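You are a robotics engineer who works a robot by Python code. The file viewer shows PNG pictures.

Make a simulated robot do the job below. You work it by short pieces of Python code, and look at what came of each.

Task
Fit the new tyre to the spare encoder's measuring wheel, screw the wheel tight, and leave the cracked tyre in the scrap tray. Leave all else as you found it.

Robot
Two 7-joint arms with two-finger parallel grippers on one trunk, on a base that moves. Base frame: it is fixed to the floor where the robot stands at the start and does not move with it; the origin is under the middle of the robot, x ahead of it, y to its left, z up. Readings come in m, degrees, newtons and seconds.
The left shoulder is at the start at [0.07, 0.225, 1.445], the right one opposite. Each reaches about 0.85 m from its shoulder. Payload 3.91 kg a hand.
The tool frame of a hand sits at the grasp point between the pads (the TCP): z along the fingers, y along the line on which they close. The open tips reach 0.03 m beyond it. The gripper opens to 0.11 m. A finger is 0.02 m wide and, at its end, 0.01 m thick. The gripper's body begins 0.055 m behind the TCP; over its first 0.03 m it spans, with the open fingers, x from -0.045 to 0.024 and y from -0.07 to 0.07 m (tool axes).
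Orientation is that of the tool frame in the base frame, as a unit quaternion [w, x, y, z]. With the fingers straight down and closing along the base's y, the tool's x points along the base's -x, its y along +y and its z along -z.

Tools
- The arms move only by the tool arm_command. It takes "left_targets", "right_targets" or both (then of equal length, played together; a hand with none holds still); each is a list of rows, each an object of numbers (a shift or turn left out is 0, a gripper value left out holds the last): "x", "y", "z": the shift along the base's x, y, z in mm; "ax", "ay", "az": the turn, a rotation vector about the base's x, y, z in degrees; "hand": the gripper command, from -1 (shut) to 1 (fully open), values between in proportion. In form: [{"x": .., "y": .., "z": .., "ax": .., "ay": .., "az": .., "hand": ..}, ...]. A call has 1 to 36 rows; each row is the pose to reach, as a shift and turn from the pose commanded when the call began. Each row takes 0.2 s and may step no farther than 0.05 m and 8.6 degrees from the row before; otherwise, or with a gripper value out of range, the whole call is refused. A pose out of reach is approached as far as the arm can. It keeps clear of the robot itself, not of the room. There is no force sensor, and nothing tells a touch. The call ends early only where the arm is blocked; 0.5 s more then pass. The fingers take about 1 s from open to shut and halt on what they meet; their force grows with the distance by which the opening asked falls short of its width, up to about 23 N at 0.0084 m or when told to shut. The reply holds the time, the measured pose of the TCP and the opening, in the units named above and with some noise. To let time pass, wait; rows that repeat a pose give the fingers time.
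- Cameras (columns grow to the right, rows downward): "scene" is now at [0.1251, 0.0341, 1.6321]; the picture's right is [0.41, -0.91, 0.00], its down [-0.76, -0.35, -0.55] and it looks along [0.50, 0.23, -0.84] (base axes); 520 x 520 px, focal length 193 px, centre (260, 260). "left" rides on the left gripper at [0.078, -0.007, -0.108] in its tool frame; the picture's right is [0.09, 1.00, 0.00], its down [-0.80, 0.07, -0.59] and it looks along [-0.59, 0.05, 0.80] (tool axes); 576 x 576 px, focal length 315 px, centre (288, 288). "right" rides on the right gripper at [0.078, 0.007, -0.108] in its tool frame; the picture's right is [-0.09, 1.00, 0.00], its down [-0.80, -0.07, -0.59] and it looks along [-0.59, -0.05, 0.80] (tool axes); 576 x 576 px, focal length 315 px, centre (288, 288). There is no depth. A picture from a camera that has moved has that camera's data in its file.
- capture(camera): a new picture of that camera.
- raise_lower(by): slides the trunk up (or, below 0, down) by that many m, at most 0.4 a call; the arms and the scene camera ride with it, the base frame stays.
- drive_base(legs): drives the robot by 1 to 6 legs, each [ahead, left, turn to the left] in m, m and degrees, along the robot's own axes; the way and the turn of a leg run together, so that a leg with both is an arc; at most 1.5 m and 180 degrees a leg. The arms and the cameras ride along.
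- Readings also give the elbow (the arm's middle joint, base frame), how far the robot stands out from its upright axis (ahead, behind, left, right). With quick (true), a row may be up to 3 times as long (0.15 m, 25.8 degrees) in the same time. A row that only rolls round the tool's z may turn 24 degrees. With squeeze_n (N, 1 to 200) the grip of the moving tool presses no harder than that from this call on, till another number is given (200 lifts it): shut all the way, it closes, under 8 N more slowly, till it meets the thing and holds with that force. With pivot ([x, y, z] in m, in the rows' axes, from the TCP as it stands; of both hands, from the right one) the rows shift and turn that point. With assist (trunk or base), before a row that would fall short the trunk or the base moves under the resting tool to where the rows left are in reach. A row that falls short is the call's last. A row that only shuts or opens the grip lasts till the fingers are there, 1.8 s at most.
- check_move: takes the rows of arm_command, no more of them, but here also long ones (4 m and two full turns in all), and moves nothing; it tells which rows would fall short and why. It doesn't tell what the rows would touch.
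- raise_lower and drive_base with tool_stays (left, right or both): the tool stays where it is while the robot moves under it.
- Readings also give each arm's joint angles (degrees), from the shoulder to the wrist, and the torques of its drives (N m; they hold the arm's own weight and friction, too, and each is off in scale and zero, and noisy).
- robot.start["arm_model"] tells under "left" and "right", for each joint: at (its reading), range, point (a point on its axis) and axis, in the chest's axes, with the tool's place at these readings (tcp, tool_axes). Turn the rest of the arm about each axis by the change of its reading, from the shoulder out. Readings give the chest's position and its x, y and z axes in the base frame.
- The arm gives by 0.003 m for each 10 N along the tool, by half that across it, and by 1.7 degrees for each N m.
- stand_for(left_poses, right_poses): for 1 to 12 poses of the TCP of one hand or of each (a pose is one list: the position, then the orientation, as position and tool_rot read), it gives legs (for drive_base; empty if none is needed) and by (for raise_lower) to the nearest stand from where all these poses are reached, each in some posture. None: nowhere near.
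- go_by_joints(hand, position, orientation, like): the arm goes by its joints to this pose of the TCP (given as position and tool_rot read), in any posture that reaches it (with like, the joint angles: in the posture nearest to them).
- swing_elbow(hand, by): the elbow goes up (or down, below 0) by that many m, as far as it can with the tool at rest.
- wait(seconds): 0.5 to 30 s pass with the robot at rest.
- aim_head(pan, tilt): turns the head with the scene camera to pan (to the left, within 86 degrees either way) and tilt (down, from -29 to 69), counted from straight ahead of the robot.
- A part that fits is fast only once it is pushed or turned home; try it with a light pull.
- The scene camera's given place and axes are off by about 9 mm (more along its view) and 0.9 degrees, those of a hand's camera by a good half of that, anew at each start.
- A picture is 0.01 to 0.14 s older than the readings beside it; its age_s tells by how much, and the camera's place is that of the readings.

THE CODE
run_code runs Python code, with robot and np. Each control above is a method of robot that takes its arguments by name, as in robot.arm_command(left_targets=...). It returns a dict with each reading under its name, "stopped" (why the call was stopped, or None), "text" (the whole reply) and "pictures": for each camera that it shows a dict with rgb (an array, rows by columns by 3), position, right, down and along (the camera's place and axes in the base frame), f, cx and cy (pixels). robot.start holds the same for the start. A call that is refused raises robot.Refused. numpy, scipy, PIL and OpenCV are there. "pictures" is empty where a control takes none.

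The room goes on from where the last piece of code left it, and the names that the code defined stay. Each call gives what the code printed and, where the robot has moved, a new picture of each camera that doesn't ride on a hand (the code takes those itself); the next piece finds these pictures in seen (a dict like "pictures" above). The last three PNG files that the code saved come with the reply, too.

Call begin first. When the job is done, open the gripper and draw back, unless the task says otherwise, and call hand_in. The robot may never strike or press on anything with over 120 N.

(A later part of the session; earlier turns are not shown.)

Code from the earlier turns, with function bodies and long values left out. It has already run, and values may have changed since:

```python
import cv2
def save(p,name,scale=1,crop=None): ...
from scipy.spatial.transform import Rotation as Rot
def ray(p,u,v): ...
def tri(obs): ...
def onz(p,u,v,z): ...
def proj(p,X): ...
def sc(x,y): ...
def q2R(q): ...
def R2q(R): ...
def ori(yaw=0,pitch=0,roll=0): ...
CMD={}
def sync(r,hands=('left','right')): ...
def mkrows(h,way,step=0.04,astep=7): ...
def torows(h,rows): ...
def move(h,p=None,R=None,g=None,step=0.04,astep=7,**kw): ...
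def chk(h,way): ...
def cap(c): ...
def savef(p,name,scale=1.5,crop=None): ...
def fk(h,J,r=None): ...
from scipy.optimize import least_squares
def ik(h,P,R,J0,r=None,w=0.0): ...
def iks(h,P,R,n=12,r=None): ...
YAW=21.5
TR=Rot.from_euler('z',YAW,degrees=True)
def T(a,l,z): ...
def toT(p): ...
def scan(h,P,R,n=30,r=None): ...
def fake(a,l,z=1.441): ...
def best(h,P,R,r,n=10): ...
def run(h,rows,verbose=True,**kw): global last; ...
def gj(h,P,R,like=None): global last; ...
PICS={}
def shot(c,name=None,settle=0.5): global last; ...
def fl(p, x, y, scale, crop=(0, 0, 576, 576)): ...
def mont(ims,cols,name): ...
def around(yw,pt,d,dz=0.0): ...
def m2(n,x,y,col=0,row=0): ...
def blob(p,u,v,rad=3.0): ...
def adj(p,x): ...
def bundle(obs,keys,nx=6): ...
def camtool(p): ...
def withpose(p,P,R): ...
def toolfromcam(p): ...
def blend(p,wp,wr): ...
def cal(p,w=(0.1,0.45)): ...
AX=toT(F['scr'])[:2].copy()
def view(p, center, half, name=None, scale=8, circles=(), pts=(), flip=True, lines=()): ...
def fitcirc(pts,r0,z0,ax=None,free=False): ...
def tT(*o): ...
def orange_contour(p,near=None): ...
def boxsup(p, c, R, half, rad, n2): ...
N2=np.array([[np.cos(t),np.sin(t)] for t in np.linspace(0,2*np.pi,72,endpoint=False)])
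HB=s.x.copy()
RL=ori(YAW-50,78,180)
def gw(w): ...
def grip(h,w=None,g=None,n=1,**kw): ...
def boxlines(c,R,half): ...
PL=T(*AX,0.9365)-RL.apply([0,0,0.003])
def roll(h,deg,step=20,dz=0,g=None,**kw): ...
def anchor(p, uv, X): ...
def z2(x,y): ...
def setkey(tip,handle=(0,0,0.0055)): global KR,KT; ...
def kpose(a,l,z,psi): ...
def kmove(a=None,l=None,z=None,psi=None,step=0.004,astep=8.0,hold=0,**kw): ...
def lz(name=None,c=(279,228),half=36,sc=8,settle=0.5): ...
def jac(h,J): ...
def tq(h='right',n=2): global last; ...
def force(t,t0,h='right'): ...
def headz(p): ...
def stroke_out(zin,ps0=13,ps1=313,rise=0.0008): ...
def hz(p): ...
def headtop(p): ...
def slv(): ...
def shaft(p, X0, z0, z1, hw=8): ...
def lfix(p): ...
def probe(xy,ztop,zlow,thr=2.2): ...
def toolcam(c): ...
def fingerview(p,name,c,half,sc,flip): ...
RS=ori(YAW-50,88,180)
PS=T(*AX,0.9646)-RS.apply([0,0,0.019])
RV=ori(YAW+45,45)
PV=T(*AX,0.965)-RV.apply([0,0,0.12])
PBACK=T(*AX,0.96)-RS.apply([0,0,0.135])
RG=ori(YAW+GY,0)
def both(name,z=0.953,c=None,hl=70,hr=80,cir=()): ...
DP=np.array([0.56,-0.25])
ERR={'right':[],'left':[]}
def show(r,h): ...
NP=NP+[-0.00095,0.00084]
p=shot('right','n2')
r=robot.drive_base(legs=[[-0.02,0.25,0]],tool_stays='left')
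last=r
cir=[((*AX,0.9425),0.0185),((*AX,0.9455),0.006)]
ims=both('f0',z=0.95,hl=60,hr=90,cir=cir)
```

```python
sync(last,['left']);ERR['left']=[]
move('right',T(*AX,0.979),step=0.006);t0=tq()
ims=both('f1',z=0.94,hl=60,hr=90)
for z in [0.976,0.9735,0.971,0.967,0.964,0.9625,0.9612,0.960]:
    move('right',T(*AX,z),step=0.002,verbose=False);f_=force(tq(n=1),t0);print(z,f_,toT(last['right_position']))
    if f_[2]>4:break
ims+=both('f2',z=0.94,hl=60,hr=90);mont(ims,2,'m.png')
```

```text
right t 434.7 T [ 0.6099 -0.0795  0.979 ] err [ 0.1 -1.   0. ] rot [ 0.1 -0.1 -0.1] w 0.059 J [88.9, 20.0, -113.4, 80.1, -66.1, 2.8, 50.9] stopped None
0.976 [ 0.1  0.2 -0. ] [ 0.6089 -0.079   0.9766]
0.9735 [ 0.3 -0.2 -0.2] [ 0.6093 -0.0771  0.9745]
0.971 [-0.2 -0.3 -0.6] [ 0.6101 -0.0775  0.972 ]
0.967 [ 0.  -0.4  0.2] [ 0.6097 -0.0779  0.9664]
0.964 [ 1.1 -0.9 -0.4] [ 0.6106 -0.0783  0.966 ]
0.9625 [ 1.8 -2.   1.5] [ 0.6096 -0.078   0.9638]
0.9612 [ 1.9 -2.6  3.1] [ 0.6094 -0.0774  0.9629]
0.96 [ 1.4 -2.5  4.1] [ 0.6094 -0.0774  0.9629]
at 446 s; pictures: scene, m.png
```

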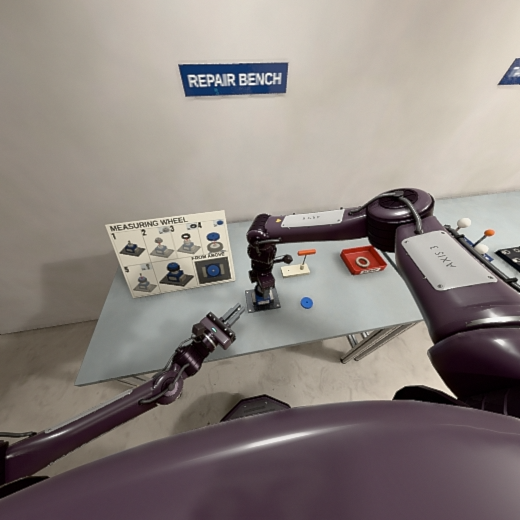

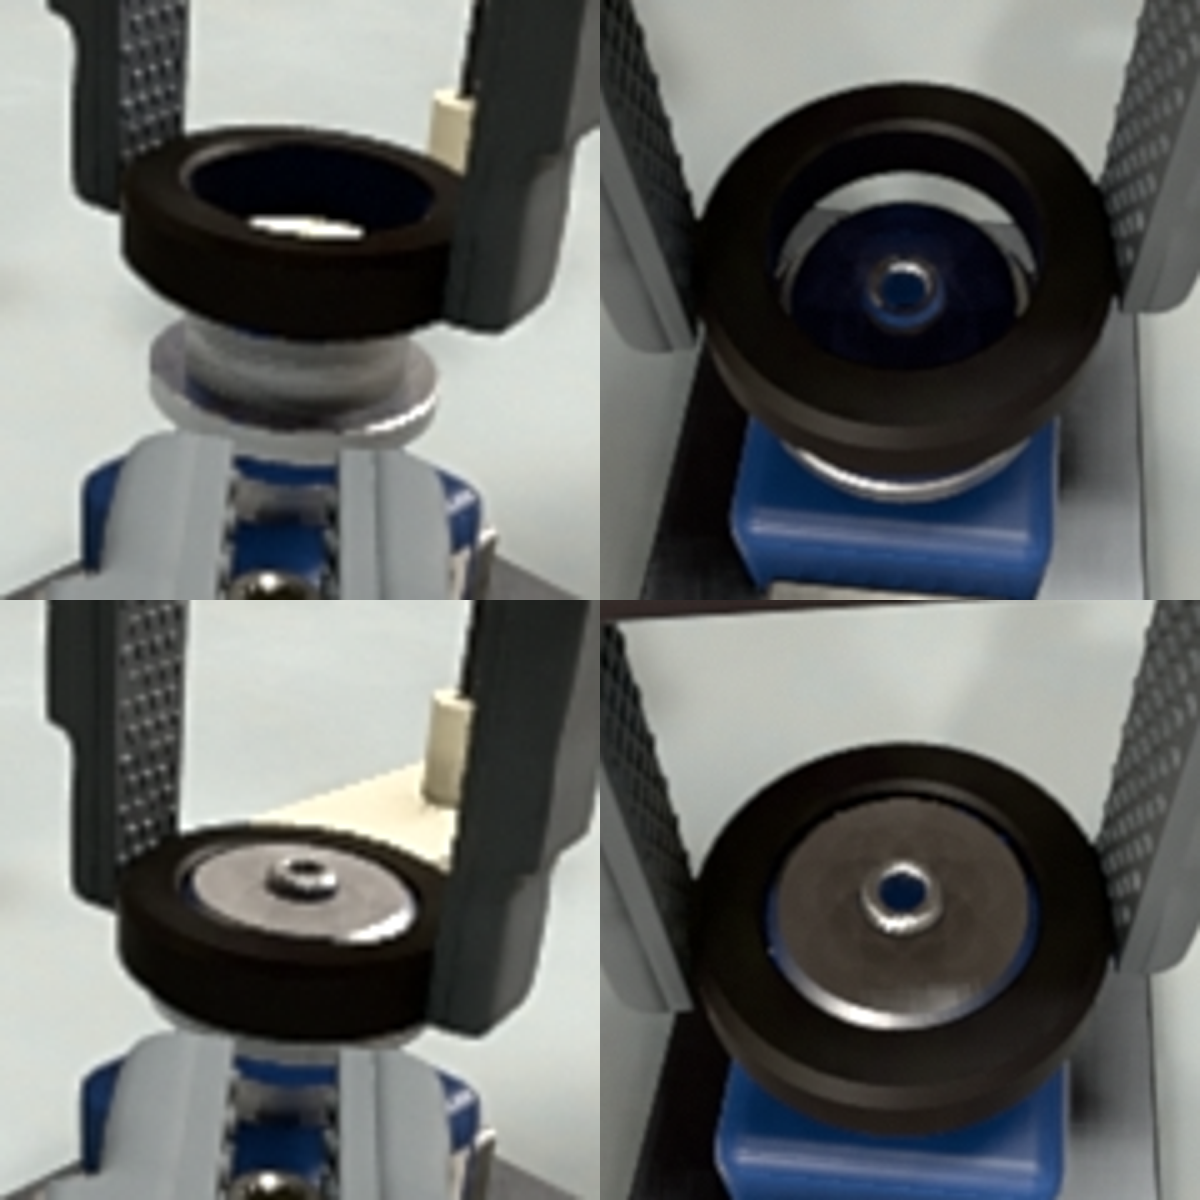

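```python
move('right',T(*AX,0.9615),verbose=False)
grip('right',0.075,n=2)
move('right',T(*AX,0.995),step=0.01,verbose=False)
ims=both('f3',z=0.94,hl=55,hr=70,cir=[((*AX,0.9412),0.0296)])
move('right',T(*AX,1.02),step=0.02,verbose=False)
move('right',T(*DP,1.02),step=0.03,g=gw(0.062),verbose=False)
move('right',T(*DP,0.915),step=0.02)
p=shot('right','dp2')
ims.append(view(cal(p),(*DP,0.8695),60,None,5,circles=[((*DP,0.8695),0.0235),((*DP,0.8695),0.0033)]))
mont(ims,3,'m.png')
```

```text
right t 447.6 T [ 0.6093 -0.0765  0.9621] err [-0.6  2.   0.6] rot [-0.1 -0.1 -0.1] w 0.0749 J [86.9, 19.0, -114.0, 78.4, -64.8, 1.7, 50.3] stopped None
right t 453.5 T [ 0.5595 -0.2495  0.9152] err [-0.5  0.5  0.2] rot [0.1 0.1 0.1] w 0.0627 J [83.5, 45.6, -119.8, 89.5, -55.3, -4.4, 33.6] stopped None
at 454 s; pictures: scene, m.png
```

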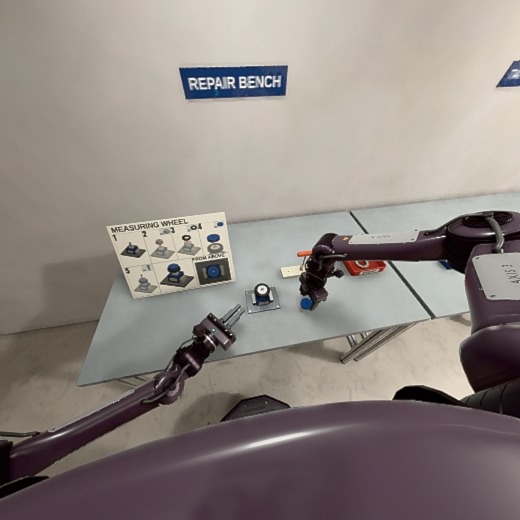

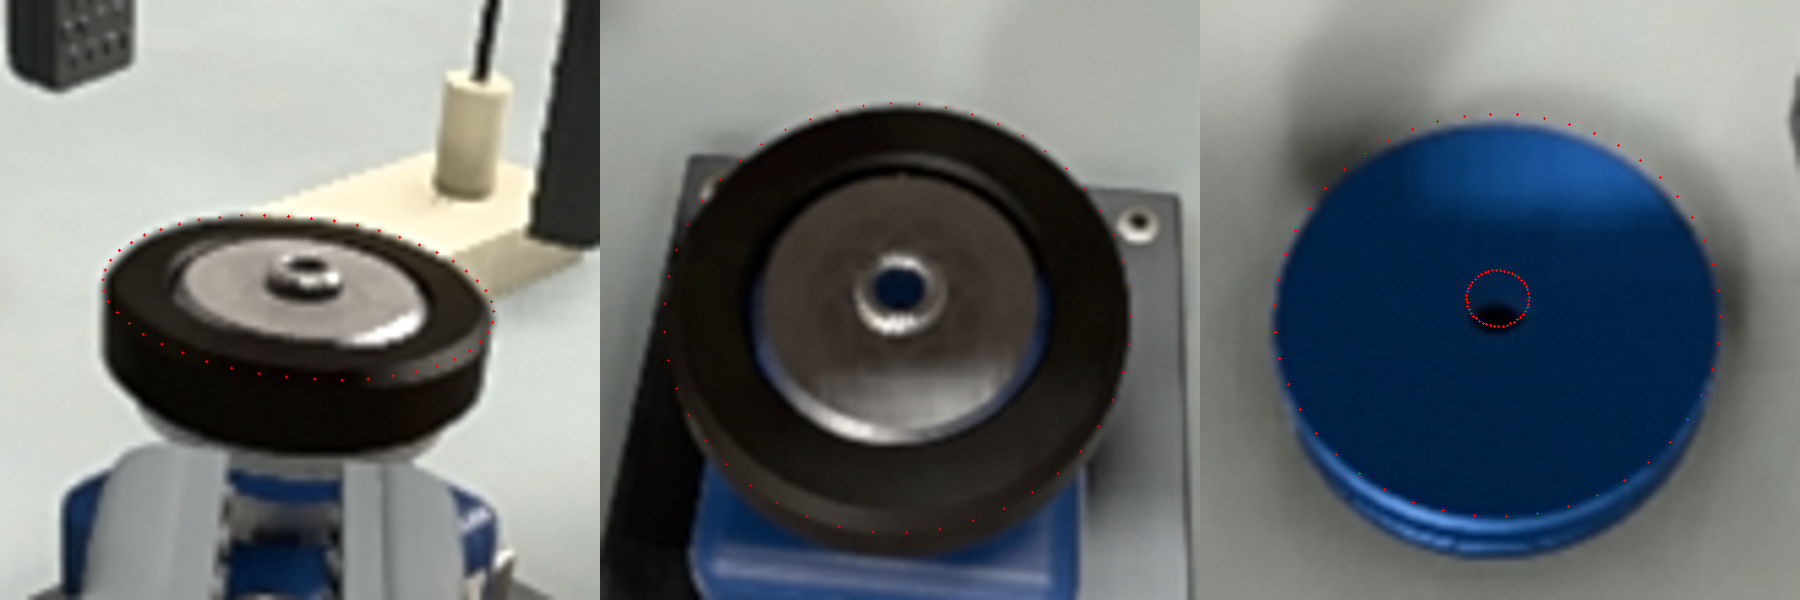

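```python
move('right',T(*DP,0.8918),step=0.006)
grip('right',0.053);grip('right',g=-1,n=2,squeeze_n=20)
move('right',T(*DP,0.905),step=0.005,verbose=False)
move('right',T(*DP,1.01),step=0.03,verbose=False)
p=shot('right','dh')
def discfit(p):
    # disc pose in the tool frame from its blue outline (two rims)
    im=p['rgb'].astype(np.float32);k=4
    s=cv2.resize((im[...,2]-im[...,0])/(im.sum(2)/3+15),None,fx=k,fy=k,interpolation=cv2.INTER_CUBIC)
    m=(s>0.45).astype(np.uint8);m[:180*k]=0;m[340*k:]=0;m[:,:220*k]=0;m[:,370*k:]=0
    cs,_=cv2.findContours(m,cv2.RETR_EXTERNAL,cv2.CHAIN_APPROX_NONE);c=(max(cs,key=cv2.contourArea)[:,0]+0.5)/k
    return c.min(0),c.max(0)
for n in ['e1r','e2r','e3r','dp0','dh']:print(n,discfit(PICS[n]))
mont([view(cal(PICS[n]),(290,265),70,None,4) for n in ['e2r','dh']],2,'m.png')
```

```text
right t 455.6 T [ 0.5582 -0.2506  0.8914] err [-1.8 -0.6 -0.4] rot [ 0.1 -0.1 -0.1] w 0.0627 J [80.3, 43.8, -120.1, 86.0, -52.6, -4.7, 32.4] stopped None
right t 456.4 T [ 0.5595 -0.2495  0.8923] err [-0.5  0.5  0.5] rot [ 0.1  0.1 -0.1] w 0.0532 J [80.3, 43.7, -120.0, 85.9, -52.7, -4.5, 32.4] stopped None
right t 457.4 T [ 0.559  -0.2504  0.8911] err [-1.  -0.4 -0.7] rot [ 0.2 -0.1 -0.1] w 0.0469 J [80.3, 43.9, -120.0, 86.0, -52.6, -4.6, 32.3] stopped None
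e1r (array([239.375, 201.125]), array([342.375, 294.875]))
e2r (array([242.375, 200.375]), array([345.625, 294.375]))
e3r (array([242.125, 199.125]), array([344.875, 294.375]))
dp0 (array([242.125, 199.875]), array([345.875, 294.375]))
dh (array([242.625, 198.375]), array([343.875, 292.125]))
at 461 s; pictures: scene, m.png
```

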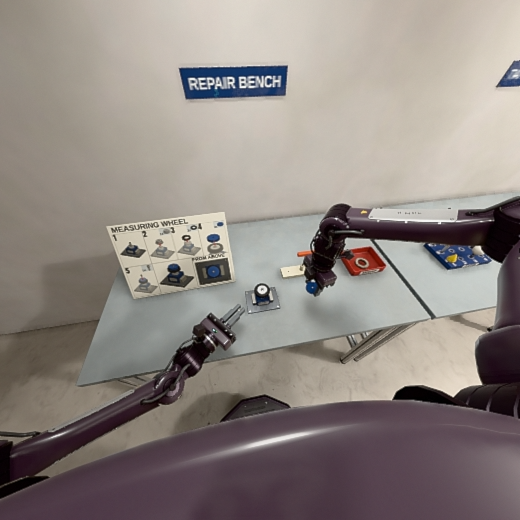

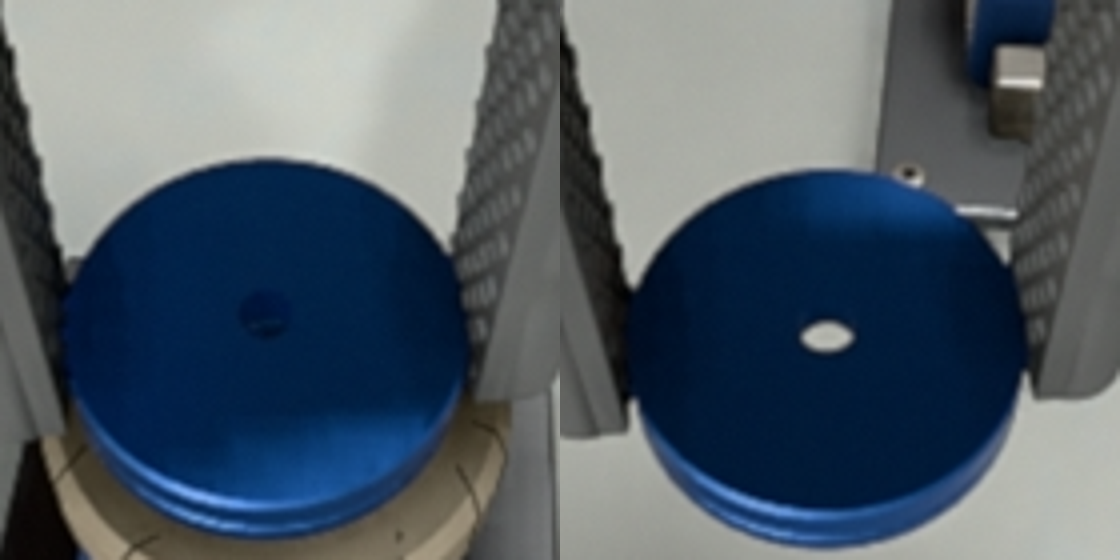

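```python
move('right',T(*AX,1.01),step=0.03)
move('right',T(*AX,0.984),step=0.006);t0=tq()
ims=both('i0',z=0.95,hl=55,hr=80)
for z in [0.9815,0.980,0.9785,0.977,0.976,0.975,0.974]:
    move('right',T(*AX,z),step=0.002,verbose=False);f_=force(tq(n=1),t0);print(z,f_,toT(last['right_position']))
    if f_[2]>4:break
ims+=both('i1',z=0.95,hl=55,hr=80);mont(ims,2,'m.png')
```

```text
right t 463.0 T [ 0.6091 -0.0783  1.0101] err [-0.8  0.2  0.1] rot [ 0.2 -0.1 -0.1] w 0.0469 J [89.3, 21.6, -109.3, 81.9, -70.2, 1.9, 50.6] stopped None
right t 464.3 T [ 0.6099 -0.0795  0.9844] err [ 0.1 -1.   0.4] rot [ 0.2 -0.1 -0.1] w 0.0469 J [86.5, 20.5, -110.5, 79.3, -67.8, 0.5, 49.3] stopped None
0.9815 [ 0.1 -0.3 -0.7] [ 0.6099 -0.0785  0.9828]
0.98 [ 0.  -0.  -0.6] [ 0.6097 -0.0787  0.9802]
0.9785 [-0.2  0.2 -0. ] [ 0.6093 -0.0791  0.9791]
0.977 [-0.1 -0.  -0.3] [ 0.6106 -0.0794  0.9779]
0.976 [-0.1 -0.2 -0. ] [ 0.6104 -0.0786  0.9755]
0.975 [0.8 0.  2.3] [ 0.609  -0.0788  0.9764]
0.974 [-0.5 -1.2  4.6] [ 0.6091 -0.0787  0.9764]
at 473 s; pictures: scene, m.png
```

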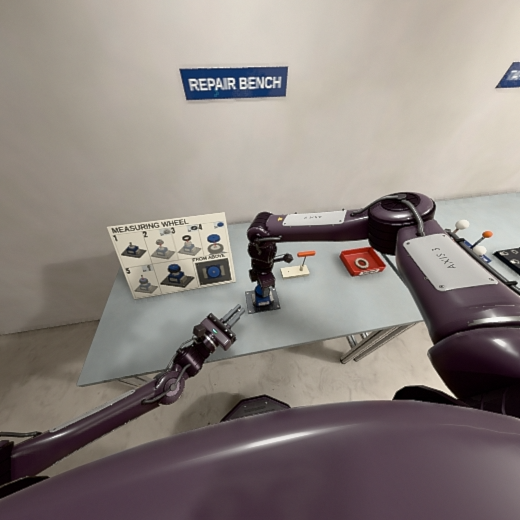

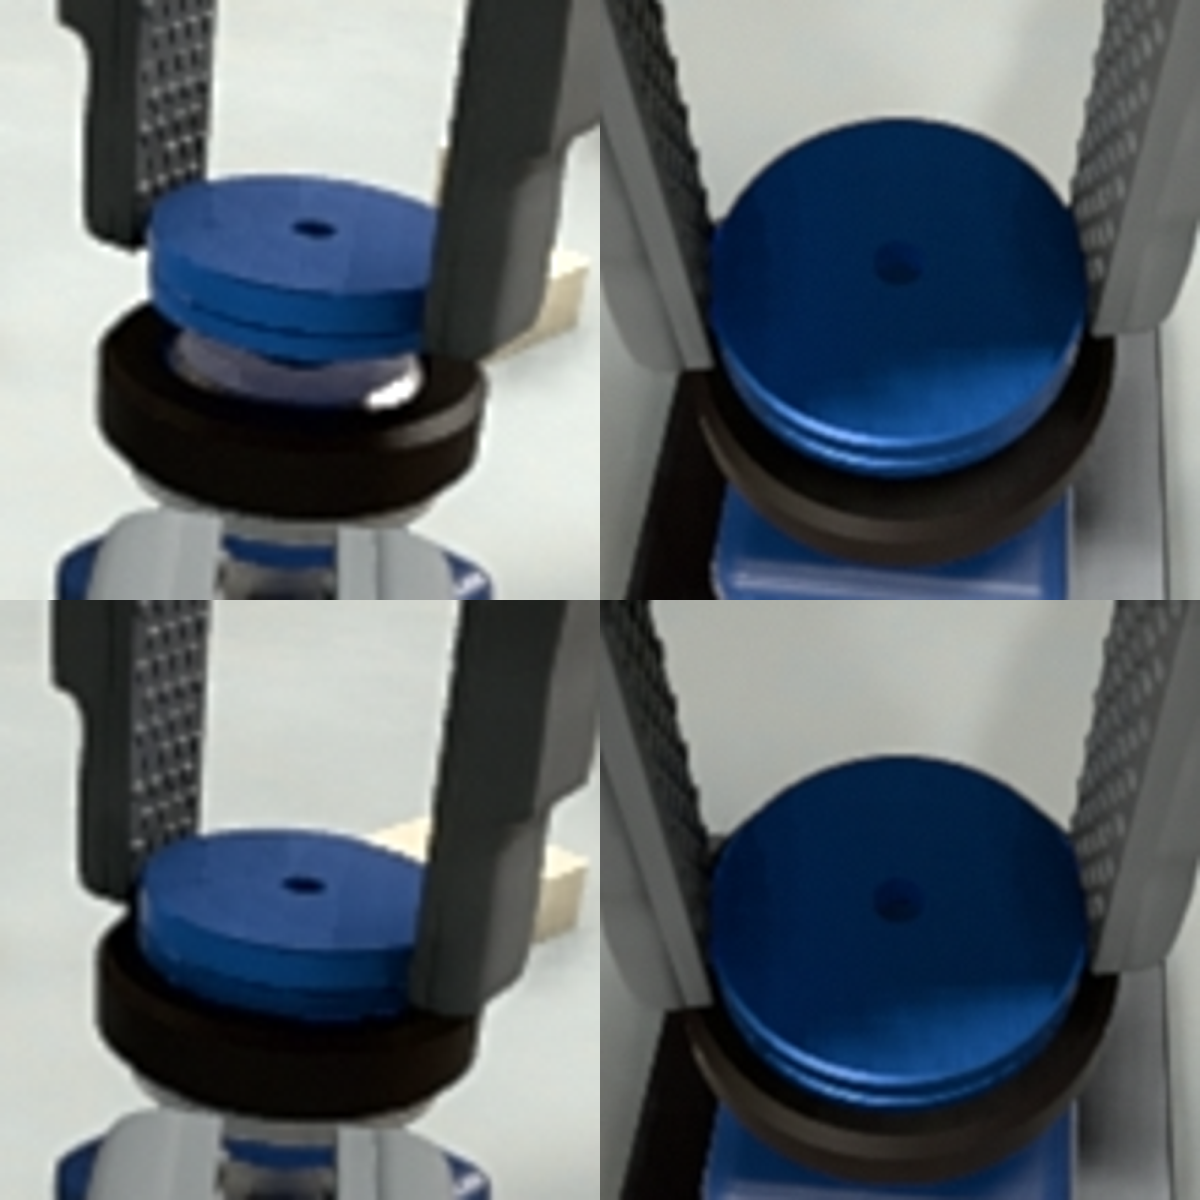

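```python
move('right',T(*AX,0.9755),verbose=False)
grip('right',0.062,n=2,squeeze_n=200)
move('right',T(*AX,1.02),step=0.012,verbose=False)
cir=[((*AX,0.9529),0.0235),((*AX,0.9529),0.0033)]
ims=both('i2',z=0.95,hl=55,hr=60,cir=cir)
move('right',T(0.58,-0.11,1.06),ori(YAW+60,15),g=1,verbose=False)
move('right',PV,RV)
move('left',np.r_[PBACK[:2],PS[2]+0.03],RS,step=0.015)
move('left',PS+[0,0,0.03],RS,step=0.02)
move('left',PS+[0,0,0.022],RS,step=0.003)
print(np.mean(ERR['left'],0)*1000)
pl=shot('left','j0l');pr=shot('right','j0r',0)
ims+=[view(cal(pl),(279,275),50,None,6,flip=False,circles=cir),view(cal(pr),(*AX,0.96),50,None,6,circles=cir)]
mont(ims,2,'m.png')
```

```text
right t 474.7 T [ 0.6113 -0.0785  0.9748] err [ 1.4  0.  -0.7] rot [-0.1  0.1 -0.1] w 0.0618 J [87.4, 19.4, -113.4, 78.6, -65.6, 2.2, 50.1] stopped None
right t 481.1 T [ 0.5484 -0.1387  1.05  ] err [-1.5 -0.2  0.1] rot [-0.1  0.2 -0.2] w 0.1102 J [69.7, 73.7, -100.0, 124.2, -20.7, -16.0, 76.3] stopped None
left t 482.8 T [0.5229 0.0232 0.9947] err [-0.3 -1.7 -0.6] rot [ 0.1  0.1 -0.2] w 0.009 J [15.9, 44.7, -76.0, 100.9, 25.7, 13.0, -144.4] stopped None
left t 484.6 T [ 0.597  -0.0663  0.9952] err [-0.6 -2.4 -0.1] rot [ 0.2  0.3 -0.2] w 0.009 J [24.6, 26.2, -74.6, 85.0, 19.6, 8.7, -143.5] stopped None
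left t 485.9 T [ 0.5981 -0.066   0.987 ] err [ 0.5 -2.  -0.3] rot [ 0.1  0.1 -0.2] w 0.009 J [24.3, 25.5, -74.7, 83.3, 19.9, 9.8, -143.5] stopped None
[ 0.6165 -1.9401 -0.2964  0.8085  3.8112 -2.8106]
at 486 s; pictures: scene, m.png
```

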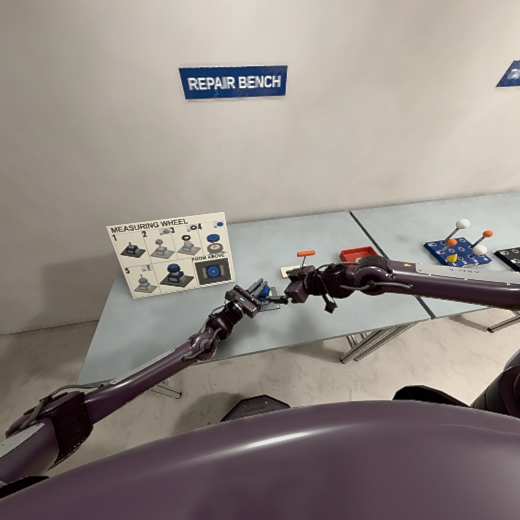

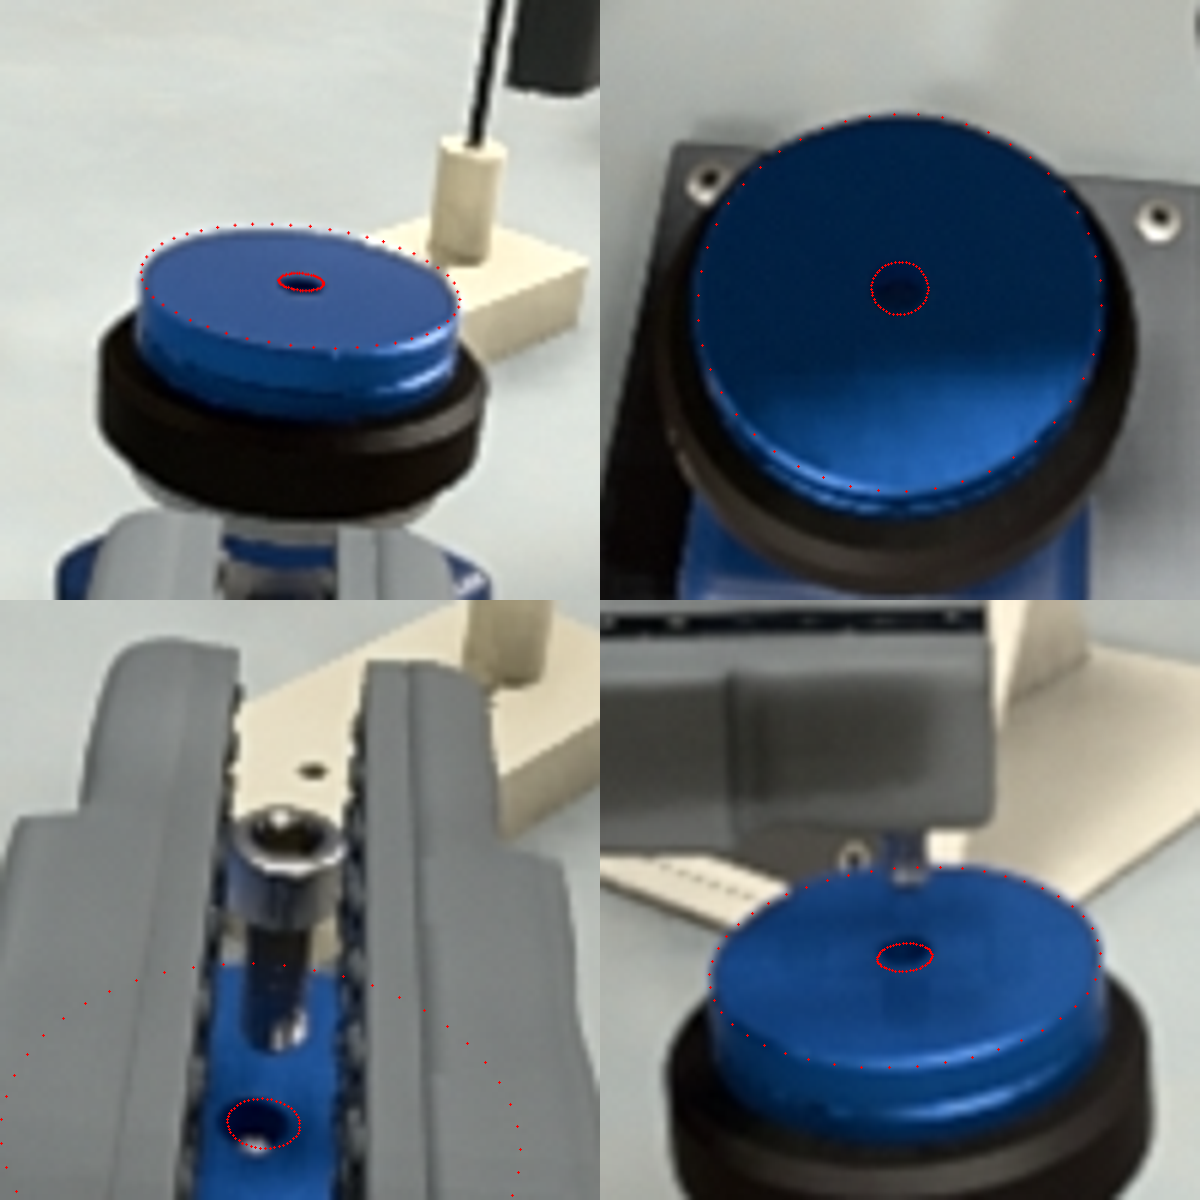

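```python
CMD['left'][0]=CMD['left'][0]+T(0.0002,-0.0013,0)
move('left',PS+[0,0,0.0155],RS,step=0.003)
def two(name):
    pl=shot('left',name+'l');pr=shot('right',name+'r',0)
    vl=[((*AX,0.953),(*AX,0.975))]
    return [view(cal(pl),(*AX,0.958),25,None,14,flip=False,lines=vl),view(cal(pr),(*AX,0.956),16,None,22,lines=vl)[2:702,2:702]]
mont(two('j1'),2,'m.png')
```

```text
left t 487.5 T [ 0.5968 -0.0647  0.9804] err [-0.9 -0.8 -0.4] rot [ 0.   0.2 -0.1] w 0.009 J [24.1, 25.3, -74.8, 82.3, 20.2, 10.7, -143.5] stopped None
at 488 s; pictures: scene, m.png
```

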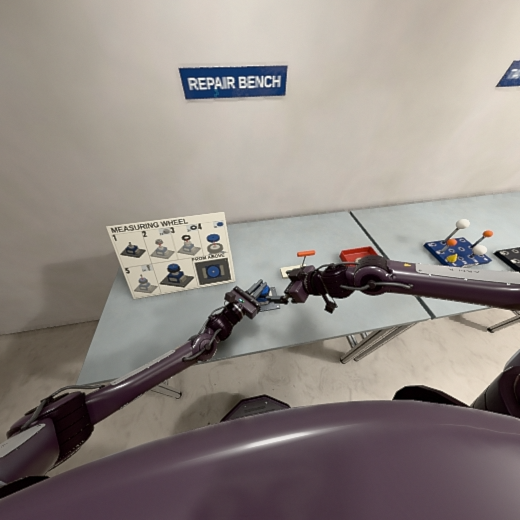

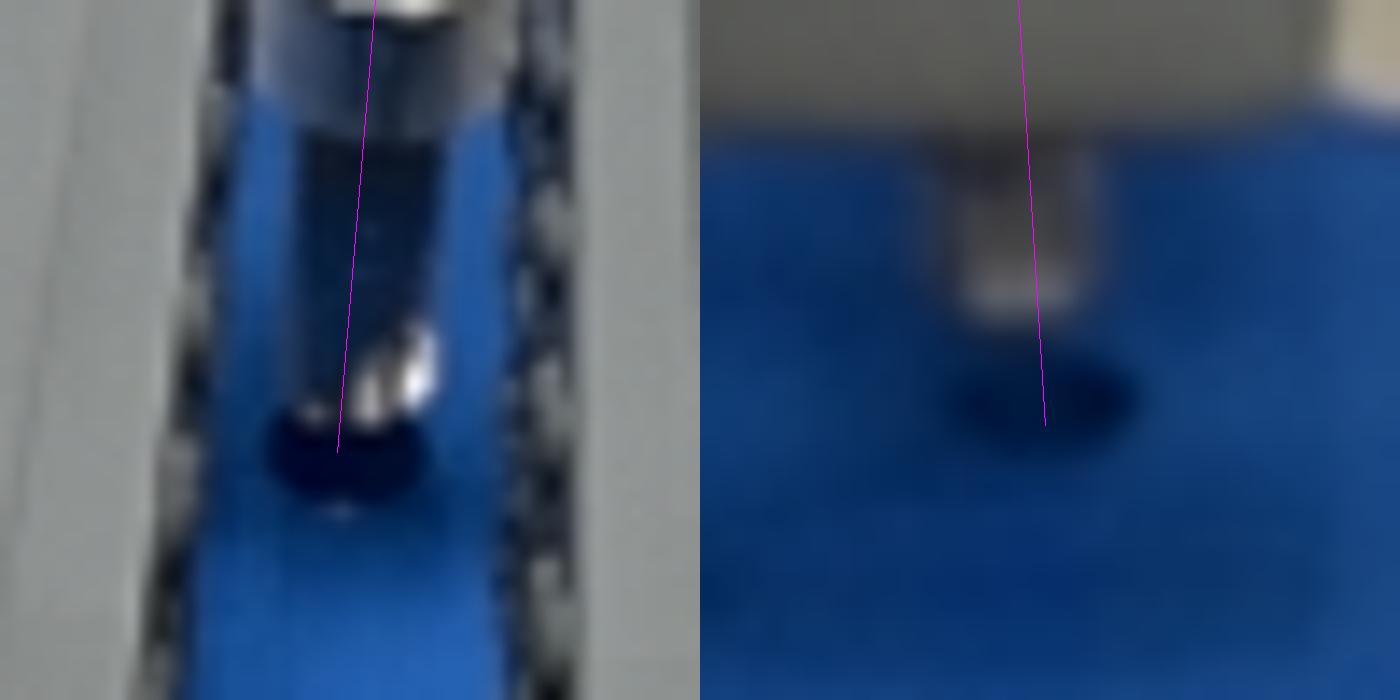

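```python
PS2=PS+T(0.707,-0.707,0)*0.0005
move('left',PS2+[0,0,0.014],RS);ims=two('j2');tl0=tq('left')
for dz in [0.0125,0.011,0.009,0.006]:
    move('left',PS2+[0,0,dz],RS,step=0.0015,verbose=False);f_=force(tq('left',1),tl0,'left');print(dz,f_,toT(last['left_position']))
    if f_[2]>3:break
ims+=two('j3');mont(ims,2,'m.png')
```

```text
left t 488.3 T [ 0.598  -0.0642  0.9804] err [-0.   0.1  1.1] rot [ 0.1  0.1 -0.2] w 0.009 J [24.1, 25.2, -74.8, 82.0, 20.2, 10.9, -143.4] stopped None
0.0125 [ 0.1 -0.1  0.2] [ 0.5985 -0.0631  0.9784]
0.011 [-0.1  0.1  0.1] [ 0.5977 -0.0642  0.9781]
0.009 [-0.5  0.6  0.1] [ 0.5981 -0.0639  0.9742]
0.006 [ 0.2 -0.3  0. ] [ 0.599  -0.0647  0.9708]
at 495 s; pictures: scene, m.png
```

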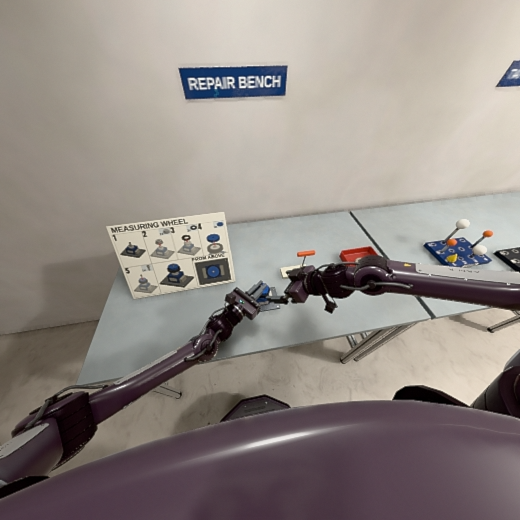

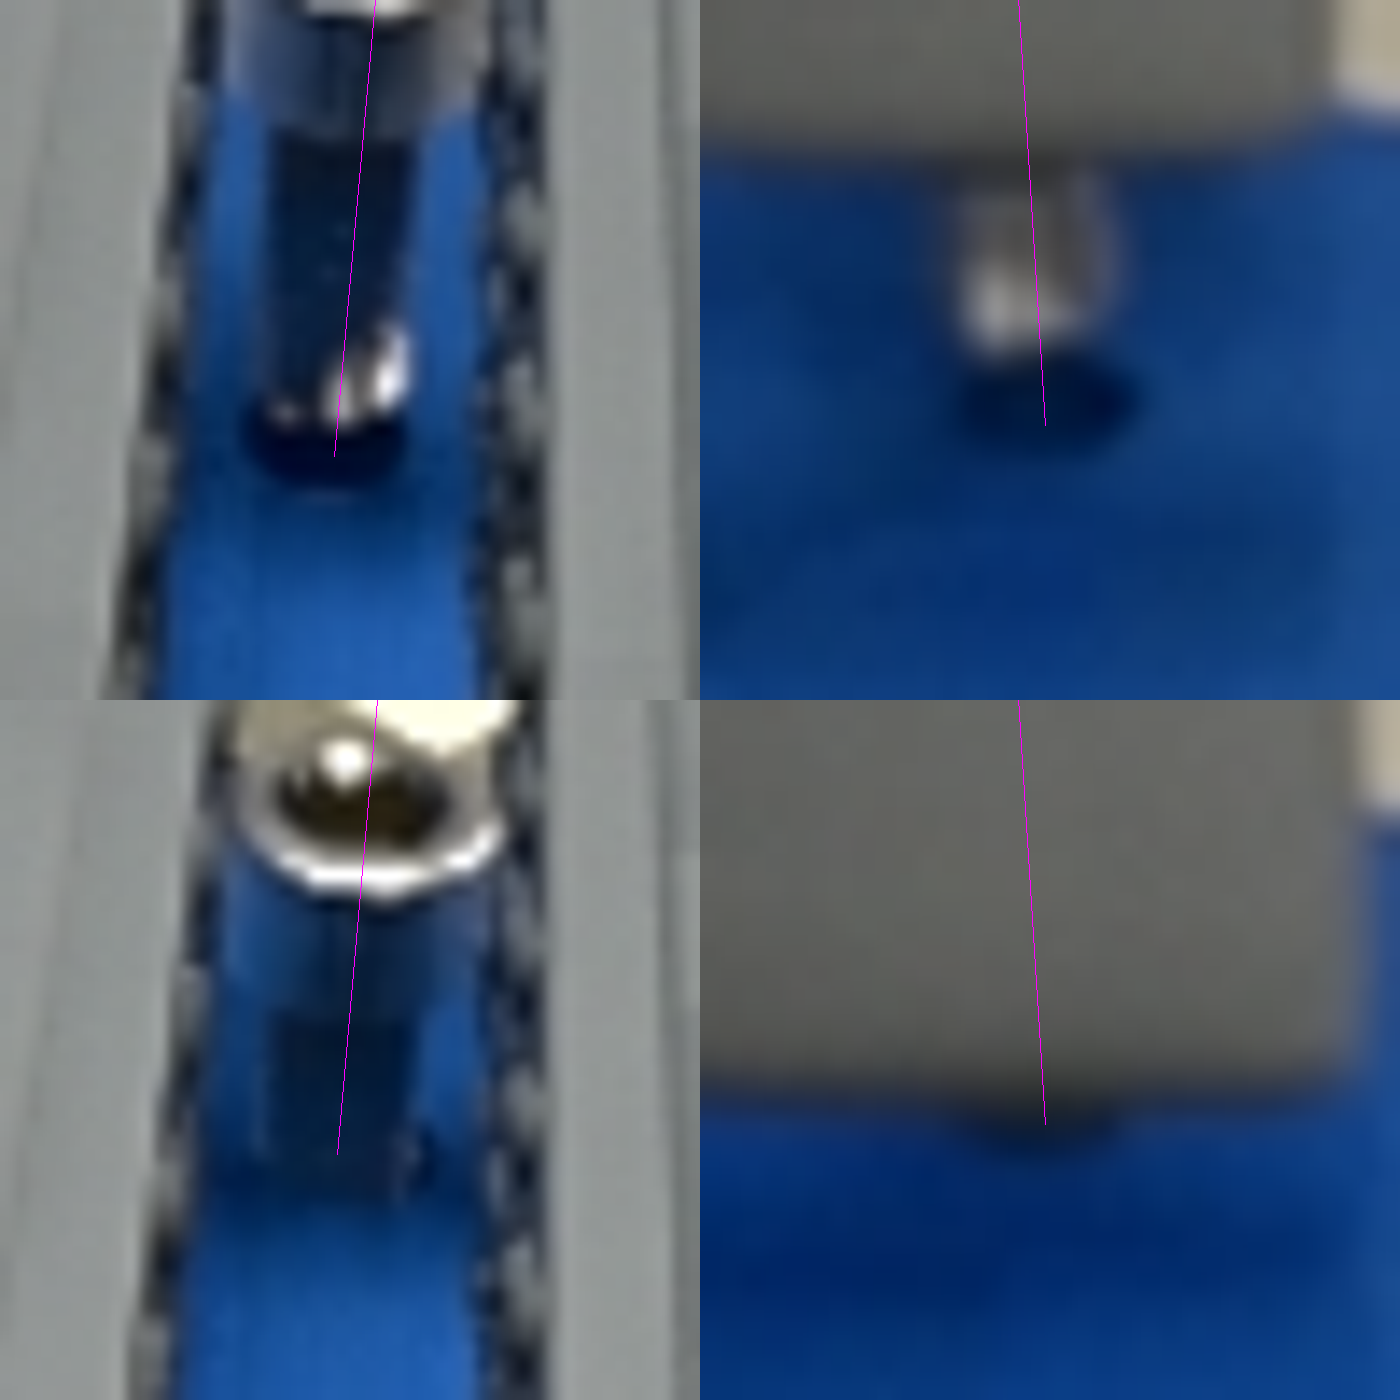

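```python
for dz in [0.004,0.0025,0.001,0.0,-0.0008]:
    move('left',PS2+[0,0,dz],RS,step=0.0015,verbose=False);f_=force(tq('left',1),tl0,'left');print(dz,f_,toT(last['left_position']))
    if f_[2]>2:break
if dz<0.002:
    grip('left',0.016,n=2,squeeze_n=200);grip('left',0.03)
    move('left',PS+[0,0,0.002],RS)
    pl=shot('left','j4l')
    mont([view(cal(PICS['g0']),(*AX,0.958),30,None,10,flip=False),view(cal(pl),(*AX,0.958),30,None,10,flip=False)],2,'m.png')
```

```text
0.004 [ 0.1 -0.3 -0. ] [ 0.5977 -0.0646  0.9699]
0.0025 [-0.4 -0.2  0.4] [ 0.5987 -0.0644  0.9671]
0.001 [-1.2 -1.3 -0.1] [ 0.5986 -0.0651  0.9675]
0.0 [-1.9 -1.3 -0.7] [ 0.5982 -0.0647  0.9652]
-0.0008 [-1.6 -0.1  2.6] [ 0.5981 -0.0647  0.9651]
left t 500.9 T [ 0.5981 -0.0648  0.9651] err [ 0.1 -0.5  0.6] rot [ 0.1  0.1 -0.2] w 0.0156 J [23.6, 23.6, -75.1, 78.3, 20.8, 13.3, -143.3] stopped None
left t 501.7 T [ 0.5982 -0.0647  0.9651] err [ 0.2 -0.4  0.6] rot [ 0.   0.2 -0.1] w 0.0296 J [23.7, 23.6, -75.1, 78.5, 20.7, 13.2, -143.3] stopped None
left t 502.2 T [ 0.5986 -0.0648  0.9659] err [ 0.9 -0.8 -1.4] rot [ 0.1  0.1 -0.2] w 0.0296 J [23.6, 24.0, -75.1, 79.1, 20.7, 12.8, -143.3] stopped None
at 503 s; pictures: scene, m.png
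```

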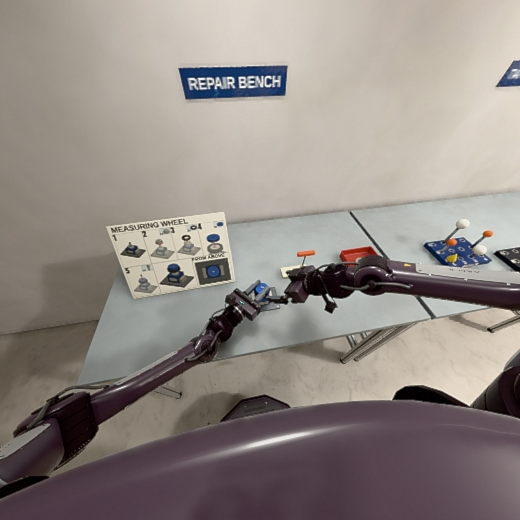

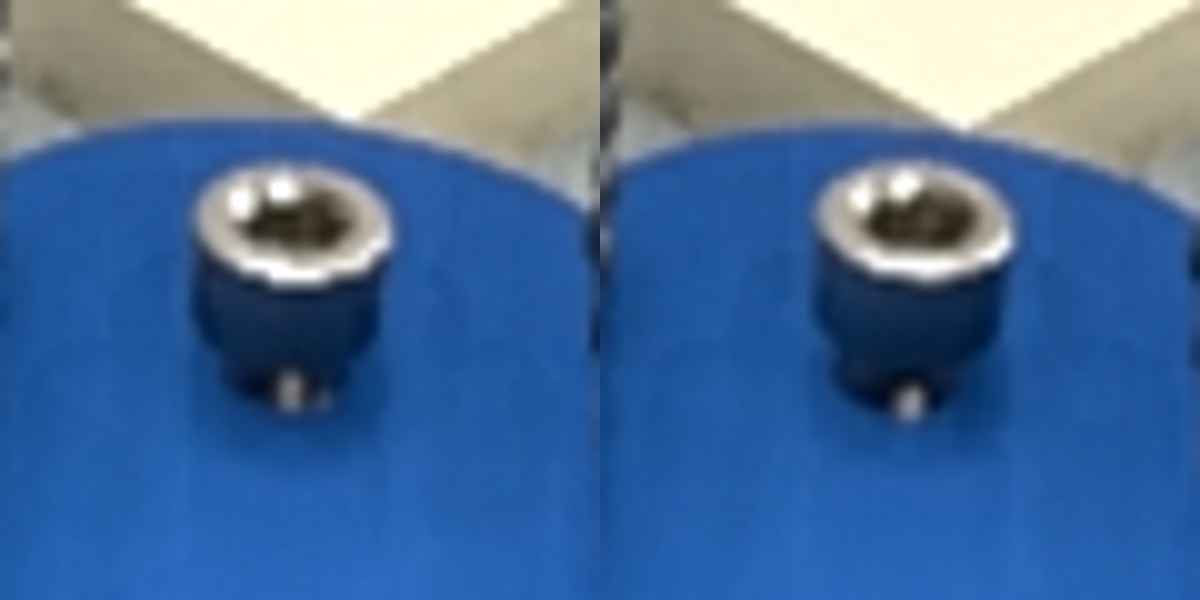

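```python
move('right',T(0.60,-0.24,1.10),ori(YAW+70,10),g=gw(0.05))
move('left',PS+[0,0,0.015],RS,g=gw(0.08),step=0.007,verbose=False)
move('left',PL+[0,0,0.04],RL,verbose=False)
move('left',PL,RL,step=0.01)
move('right',T(0.7183,-0.2799,1.06),ori(YAW+90,0))
move('right',T(0.7183,-0.2799,1.03),step=0.015)
pr=shot('right','k6');pl=shot('left','k6l',0)
cams=[cal(pr),cal(pl),cal('j4l'),cal('kp1')]
c0=T(0.72,-0.279,0.9845)
sup=[(orange_contour(p,proj(p,c0))@N2.T).max(0) for p in cams]
def f(z): return np.concatenate([boxsup(p,T(*z[:3]),TR*Rot.from_rotvec(z[3:6]),HB[6:9],HB[9],N2)-s for p,s in zip(cams,sup)])
s=least_squares(f,[0.72,-0.279,0.9845,0,0,0],x_scale=[.001]*3+[.02]*3)
print(s.x[:3],np.degrees(s.x[3:6]),np.sqrt(np.mean(s.fun**2)))
mont([view(cal(pr),s.x[:3],100,None,3,lines=boxlines(s.x[:3],Rot.from_rotvec(s.x[3:6]),HB[6:9])),view(cal(pl),(279,240),100,None,3,flip=False)],2,'m.png')
```

```text
right t 505.1 T [ 0.6011 -0.2398  1.1005] err [1.1 0.2 0.5] rot [ 0.1 -0.1 -0.3] w 0.05 J [97.5, 56.1, -103.2, 98.1, -73.3, 7.7, 62.6] stopped None
left t 507.9 T [ 0.6091 -0.076   0.9367] err [ 1.1  0.2 -0.4] rot [-0.   0.1 -0.3] w 0.08 J [27.0, 21.8, -76.5, 76.5, 14.6, 4.1, -142.1] stopped None
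right t 509.9 T [ 0.7169 -0.2797  1.0596] err [-1.4  0.2 -0.4] rot [ 0.2 -0.   0.1] w 0.05 J [96.1, 28.5, -117.7, 52.9, -72.7, 19.1, 25.9] stopped None
right t 511.3 T [ 0.7179 -0.2785  1.0291] err [-0.4  1.4 -0.9] rot [ 0.2 -0.   0.1] w 0.05 J [92.5, 27.2, -117.8, 50.3, -69.9, 18.5, 25.7] stopped None
[ 0.7189 -0.2836  0.9843] [2.7197 0.9407 0.5559] 0.6111182143843105
at 512 s; pictures: scene, m.png
```

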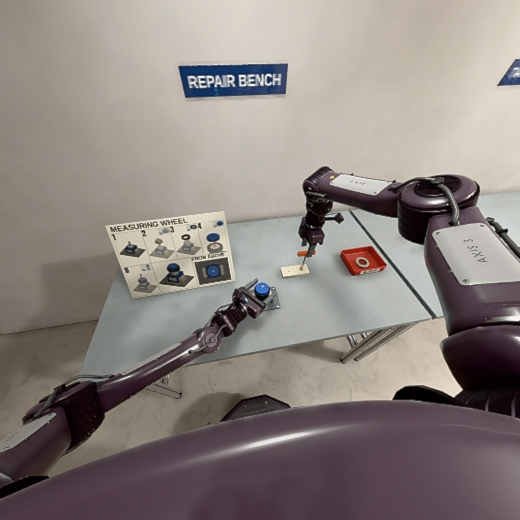

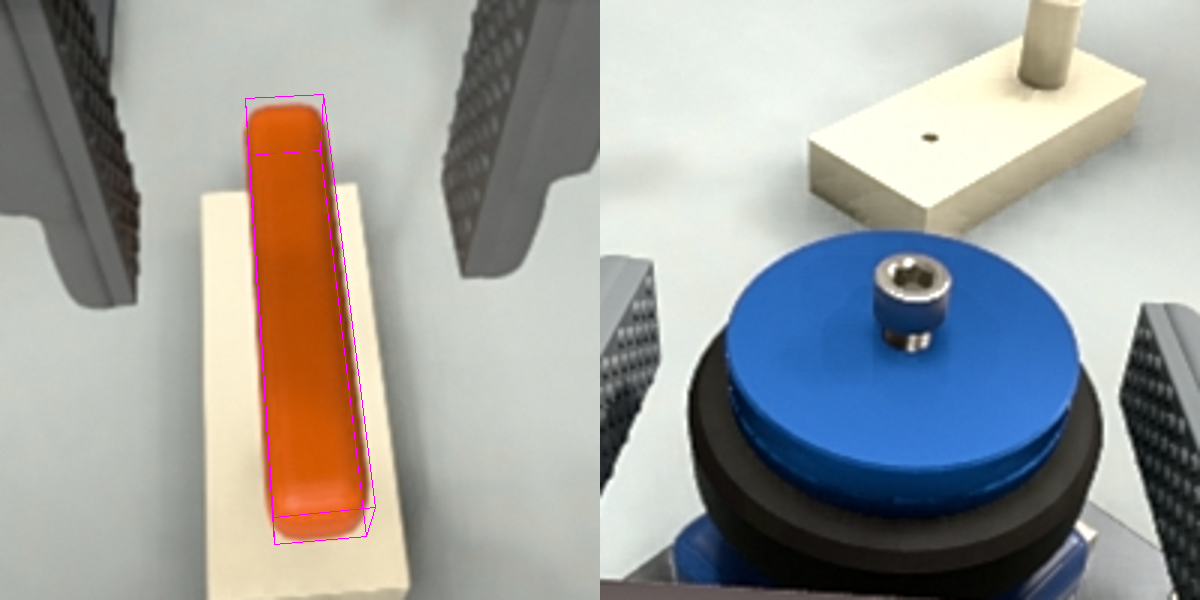

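```python
Rt=Rot.from_rotvec(T(1,0,0)*np.radians(2.3))*ori(YAW+90.3,0)
move('right',T(0.7186,-0.2838,0.990),Rt,step=0.01)
grip('right',0.022);grip('right',g=-1,n=2,squeeze_n=200)
move('right',T(0.7183,-0.2797,0.992),ori(YAW+90,0),step=0.002)
move('right',T(0.7183,-0.2797,1.01),step=0.005,verbose=False)
move('right',T(0.7183,-0.2797,1.06),step=0.012)
p=shot('right','k7')
grip('left',0.064);grip('left',g=-1,n=2,squeeze_n=200)
move('right',T(0.70,-0.25,1.10),verbose=False)
move('right',T(*AX,1.10),verbose=False)
move('right',T(*AX,1.084),step=0.008)
ims=[]
for i,dy in enumerate([0,90,90,-270]):
    if dy: roll('right',dy)
    p=shot('left',f'tq{i}');p['rt']=(np.array(last['right_position']),q2R(last['right_tool_rot']),CMD['right'][0].copy(),CMD['right'][1])
    ims.append(view(cal(p),(279,214),36,None,8,flip=False))
mont(ims,2,'m.png')
mont([PICS[n]['rgb'][::-1,::-1][200:450,200:380] for n in ['k5','k7']],2,'a.png')
```

```text
right t 513.2 T [ 0.7205 -0.2848  0.9898] err [ 1.9 -1.  -0.2] rot [ 0.1 -0.  -0.2] w 0.05 J [87.4, 25.8, -117.9, 45.0, -65.7, 20.3, 23.6] stopped None
right t 514.2 T [ 0.7183 -0.2832  0.9902] err [-0.3  0.6  0.2] rot [ 0.   0.1 -0.2] w 0.0218 J [87.3, 26.0, -117.8, 45.1, -65.7, 20.3, 23.6] stopped None
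right t 515.2 T [ 0.719  -0.2838  0.9907] err [0.4 0.  0.7] rot [ 0.1  0.3 -0.2] w 0.0154 J [87.4, 25.7, -118.0, 44.6, -65.9, 20.6, 23.3] stopped None
right t 516.3 T [ 0.7177 -0.2787  0.9921] err [-0.6  1.   0.1] rot [ 0.3 -0.2  0.1] w 0.0154 J [87.9, 25.6, -117.9, 46.7, -66.3, 17.8, 25.2] stopped None
right t 518.9 T [ 0.7183 -0.2792  1.0607] err [-0.   0.5  0.7] rot [ 0.3 -0.2  0.1] w 0.0154 J [94.8, 28.5, -116.2, 52.4, -72.6, 17.7, 25.4] stopped None
left t 520.2 T [ 0.6084 -0.0761  0.9378] err [0.4 0.2 0.7] rot [ 0.   0.2 -0.3] w 0.0635 J [26.9, 21.6, -76.5, 76.1, 14.7, 4.3, -142.1] stopped None
left t 521.2 T [ 0.6078 -0.0763  0.9378] err [-0.1 -0.   0.7] rot [ 0.1 -0.3 -0.1] w 0.0583 J [26.9, 21.6, -76.6, 76.0, 14.9, 4.5, -142.4] stopped None
right t 525.2 T [ 0.6084 -0.0771  1.0845] err [-1.5  1.4  0.5] rot [ 0.2 -0.1  0.1] w 0.0154 J [104.1, 21.5, -115.5, 89.0, -69.7, 13.1, 66.8] stopped None
right t 527.2 T [ 0.6092 -0.0776  1.0838] err [-0.7  0.9 -0.2] rot [ 0.   0.  -0.2] w 0.0154 J [112.1, 17.1, -127.5, 91.0, -58.9, 20.4, -17.4] stopped None
right t 529.2 T [ 0.6097 -0.0785  1.0846] err [-0.2  0.   0.6] rot [-0.1  0.2 -0.2] w 0.0154 J [111.5, 17.2, -127.1, 90.6, -59.4, 20.1, -107.9] stopped None
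right t 533.3 T [ 0.6094 -0.0785  1.084 ] err [-0.4 -0.   0. ] rot [-0.1  0.2  0.1] w 0.0154 J [100.5, 22.5, -110.3, 87.5, -74.2, 10.2, 154.5] stopped None
at 534 s; pictures: scene, m.png, a.png
```

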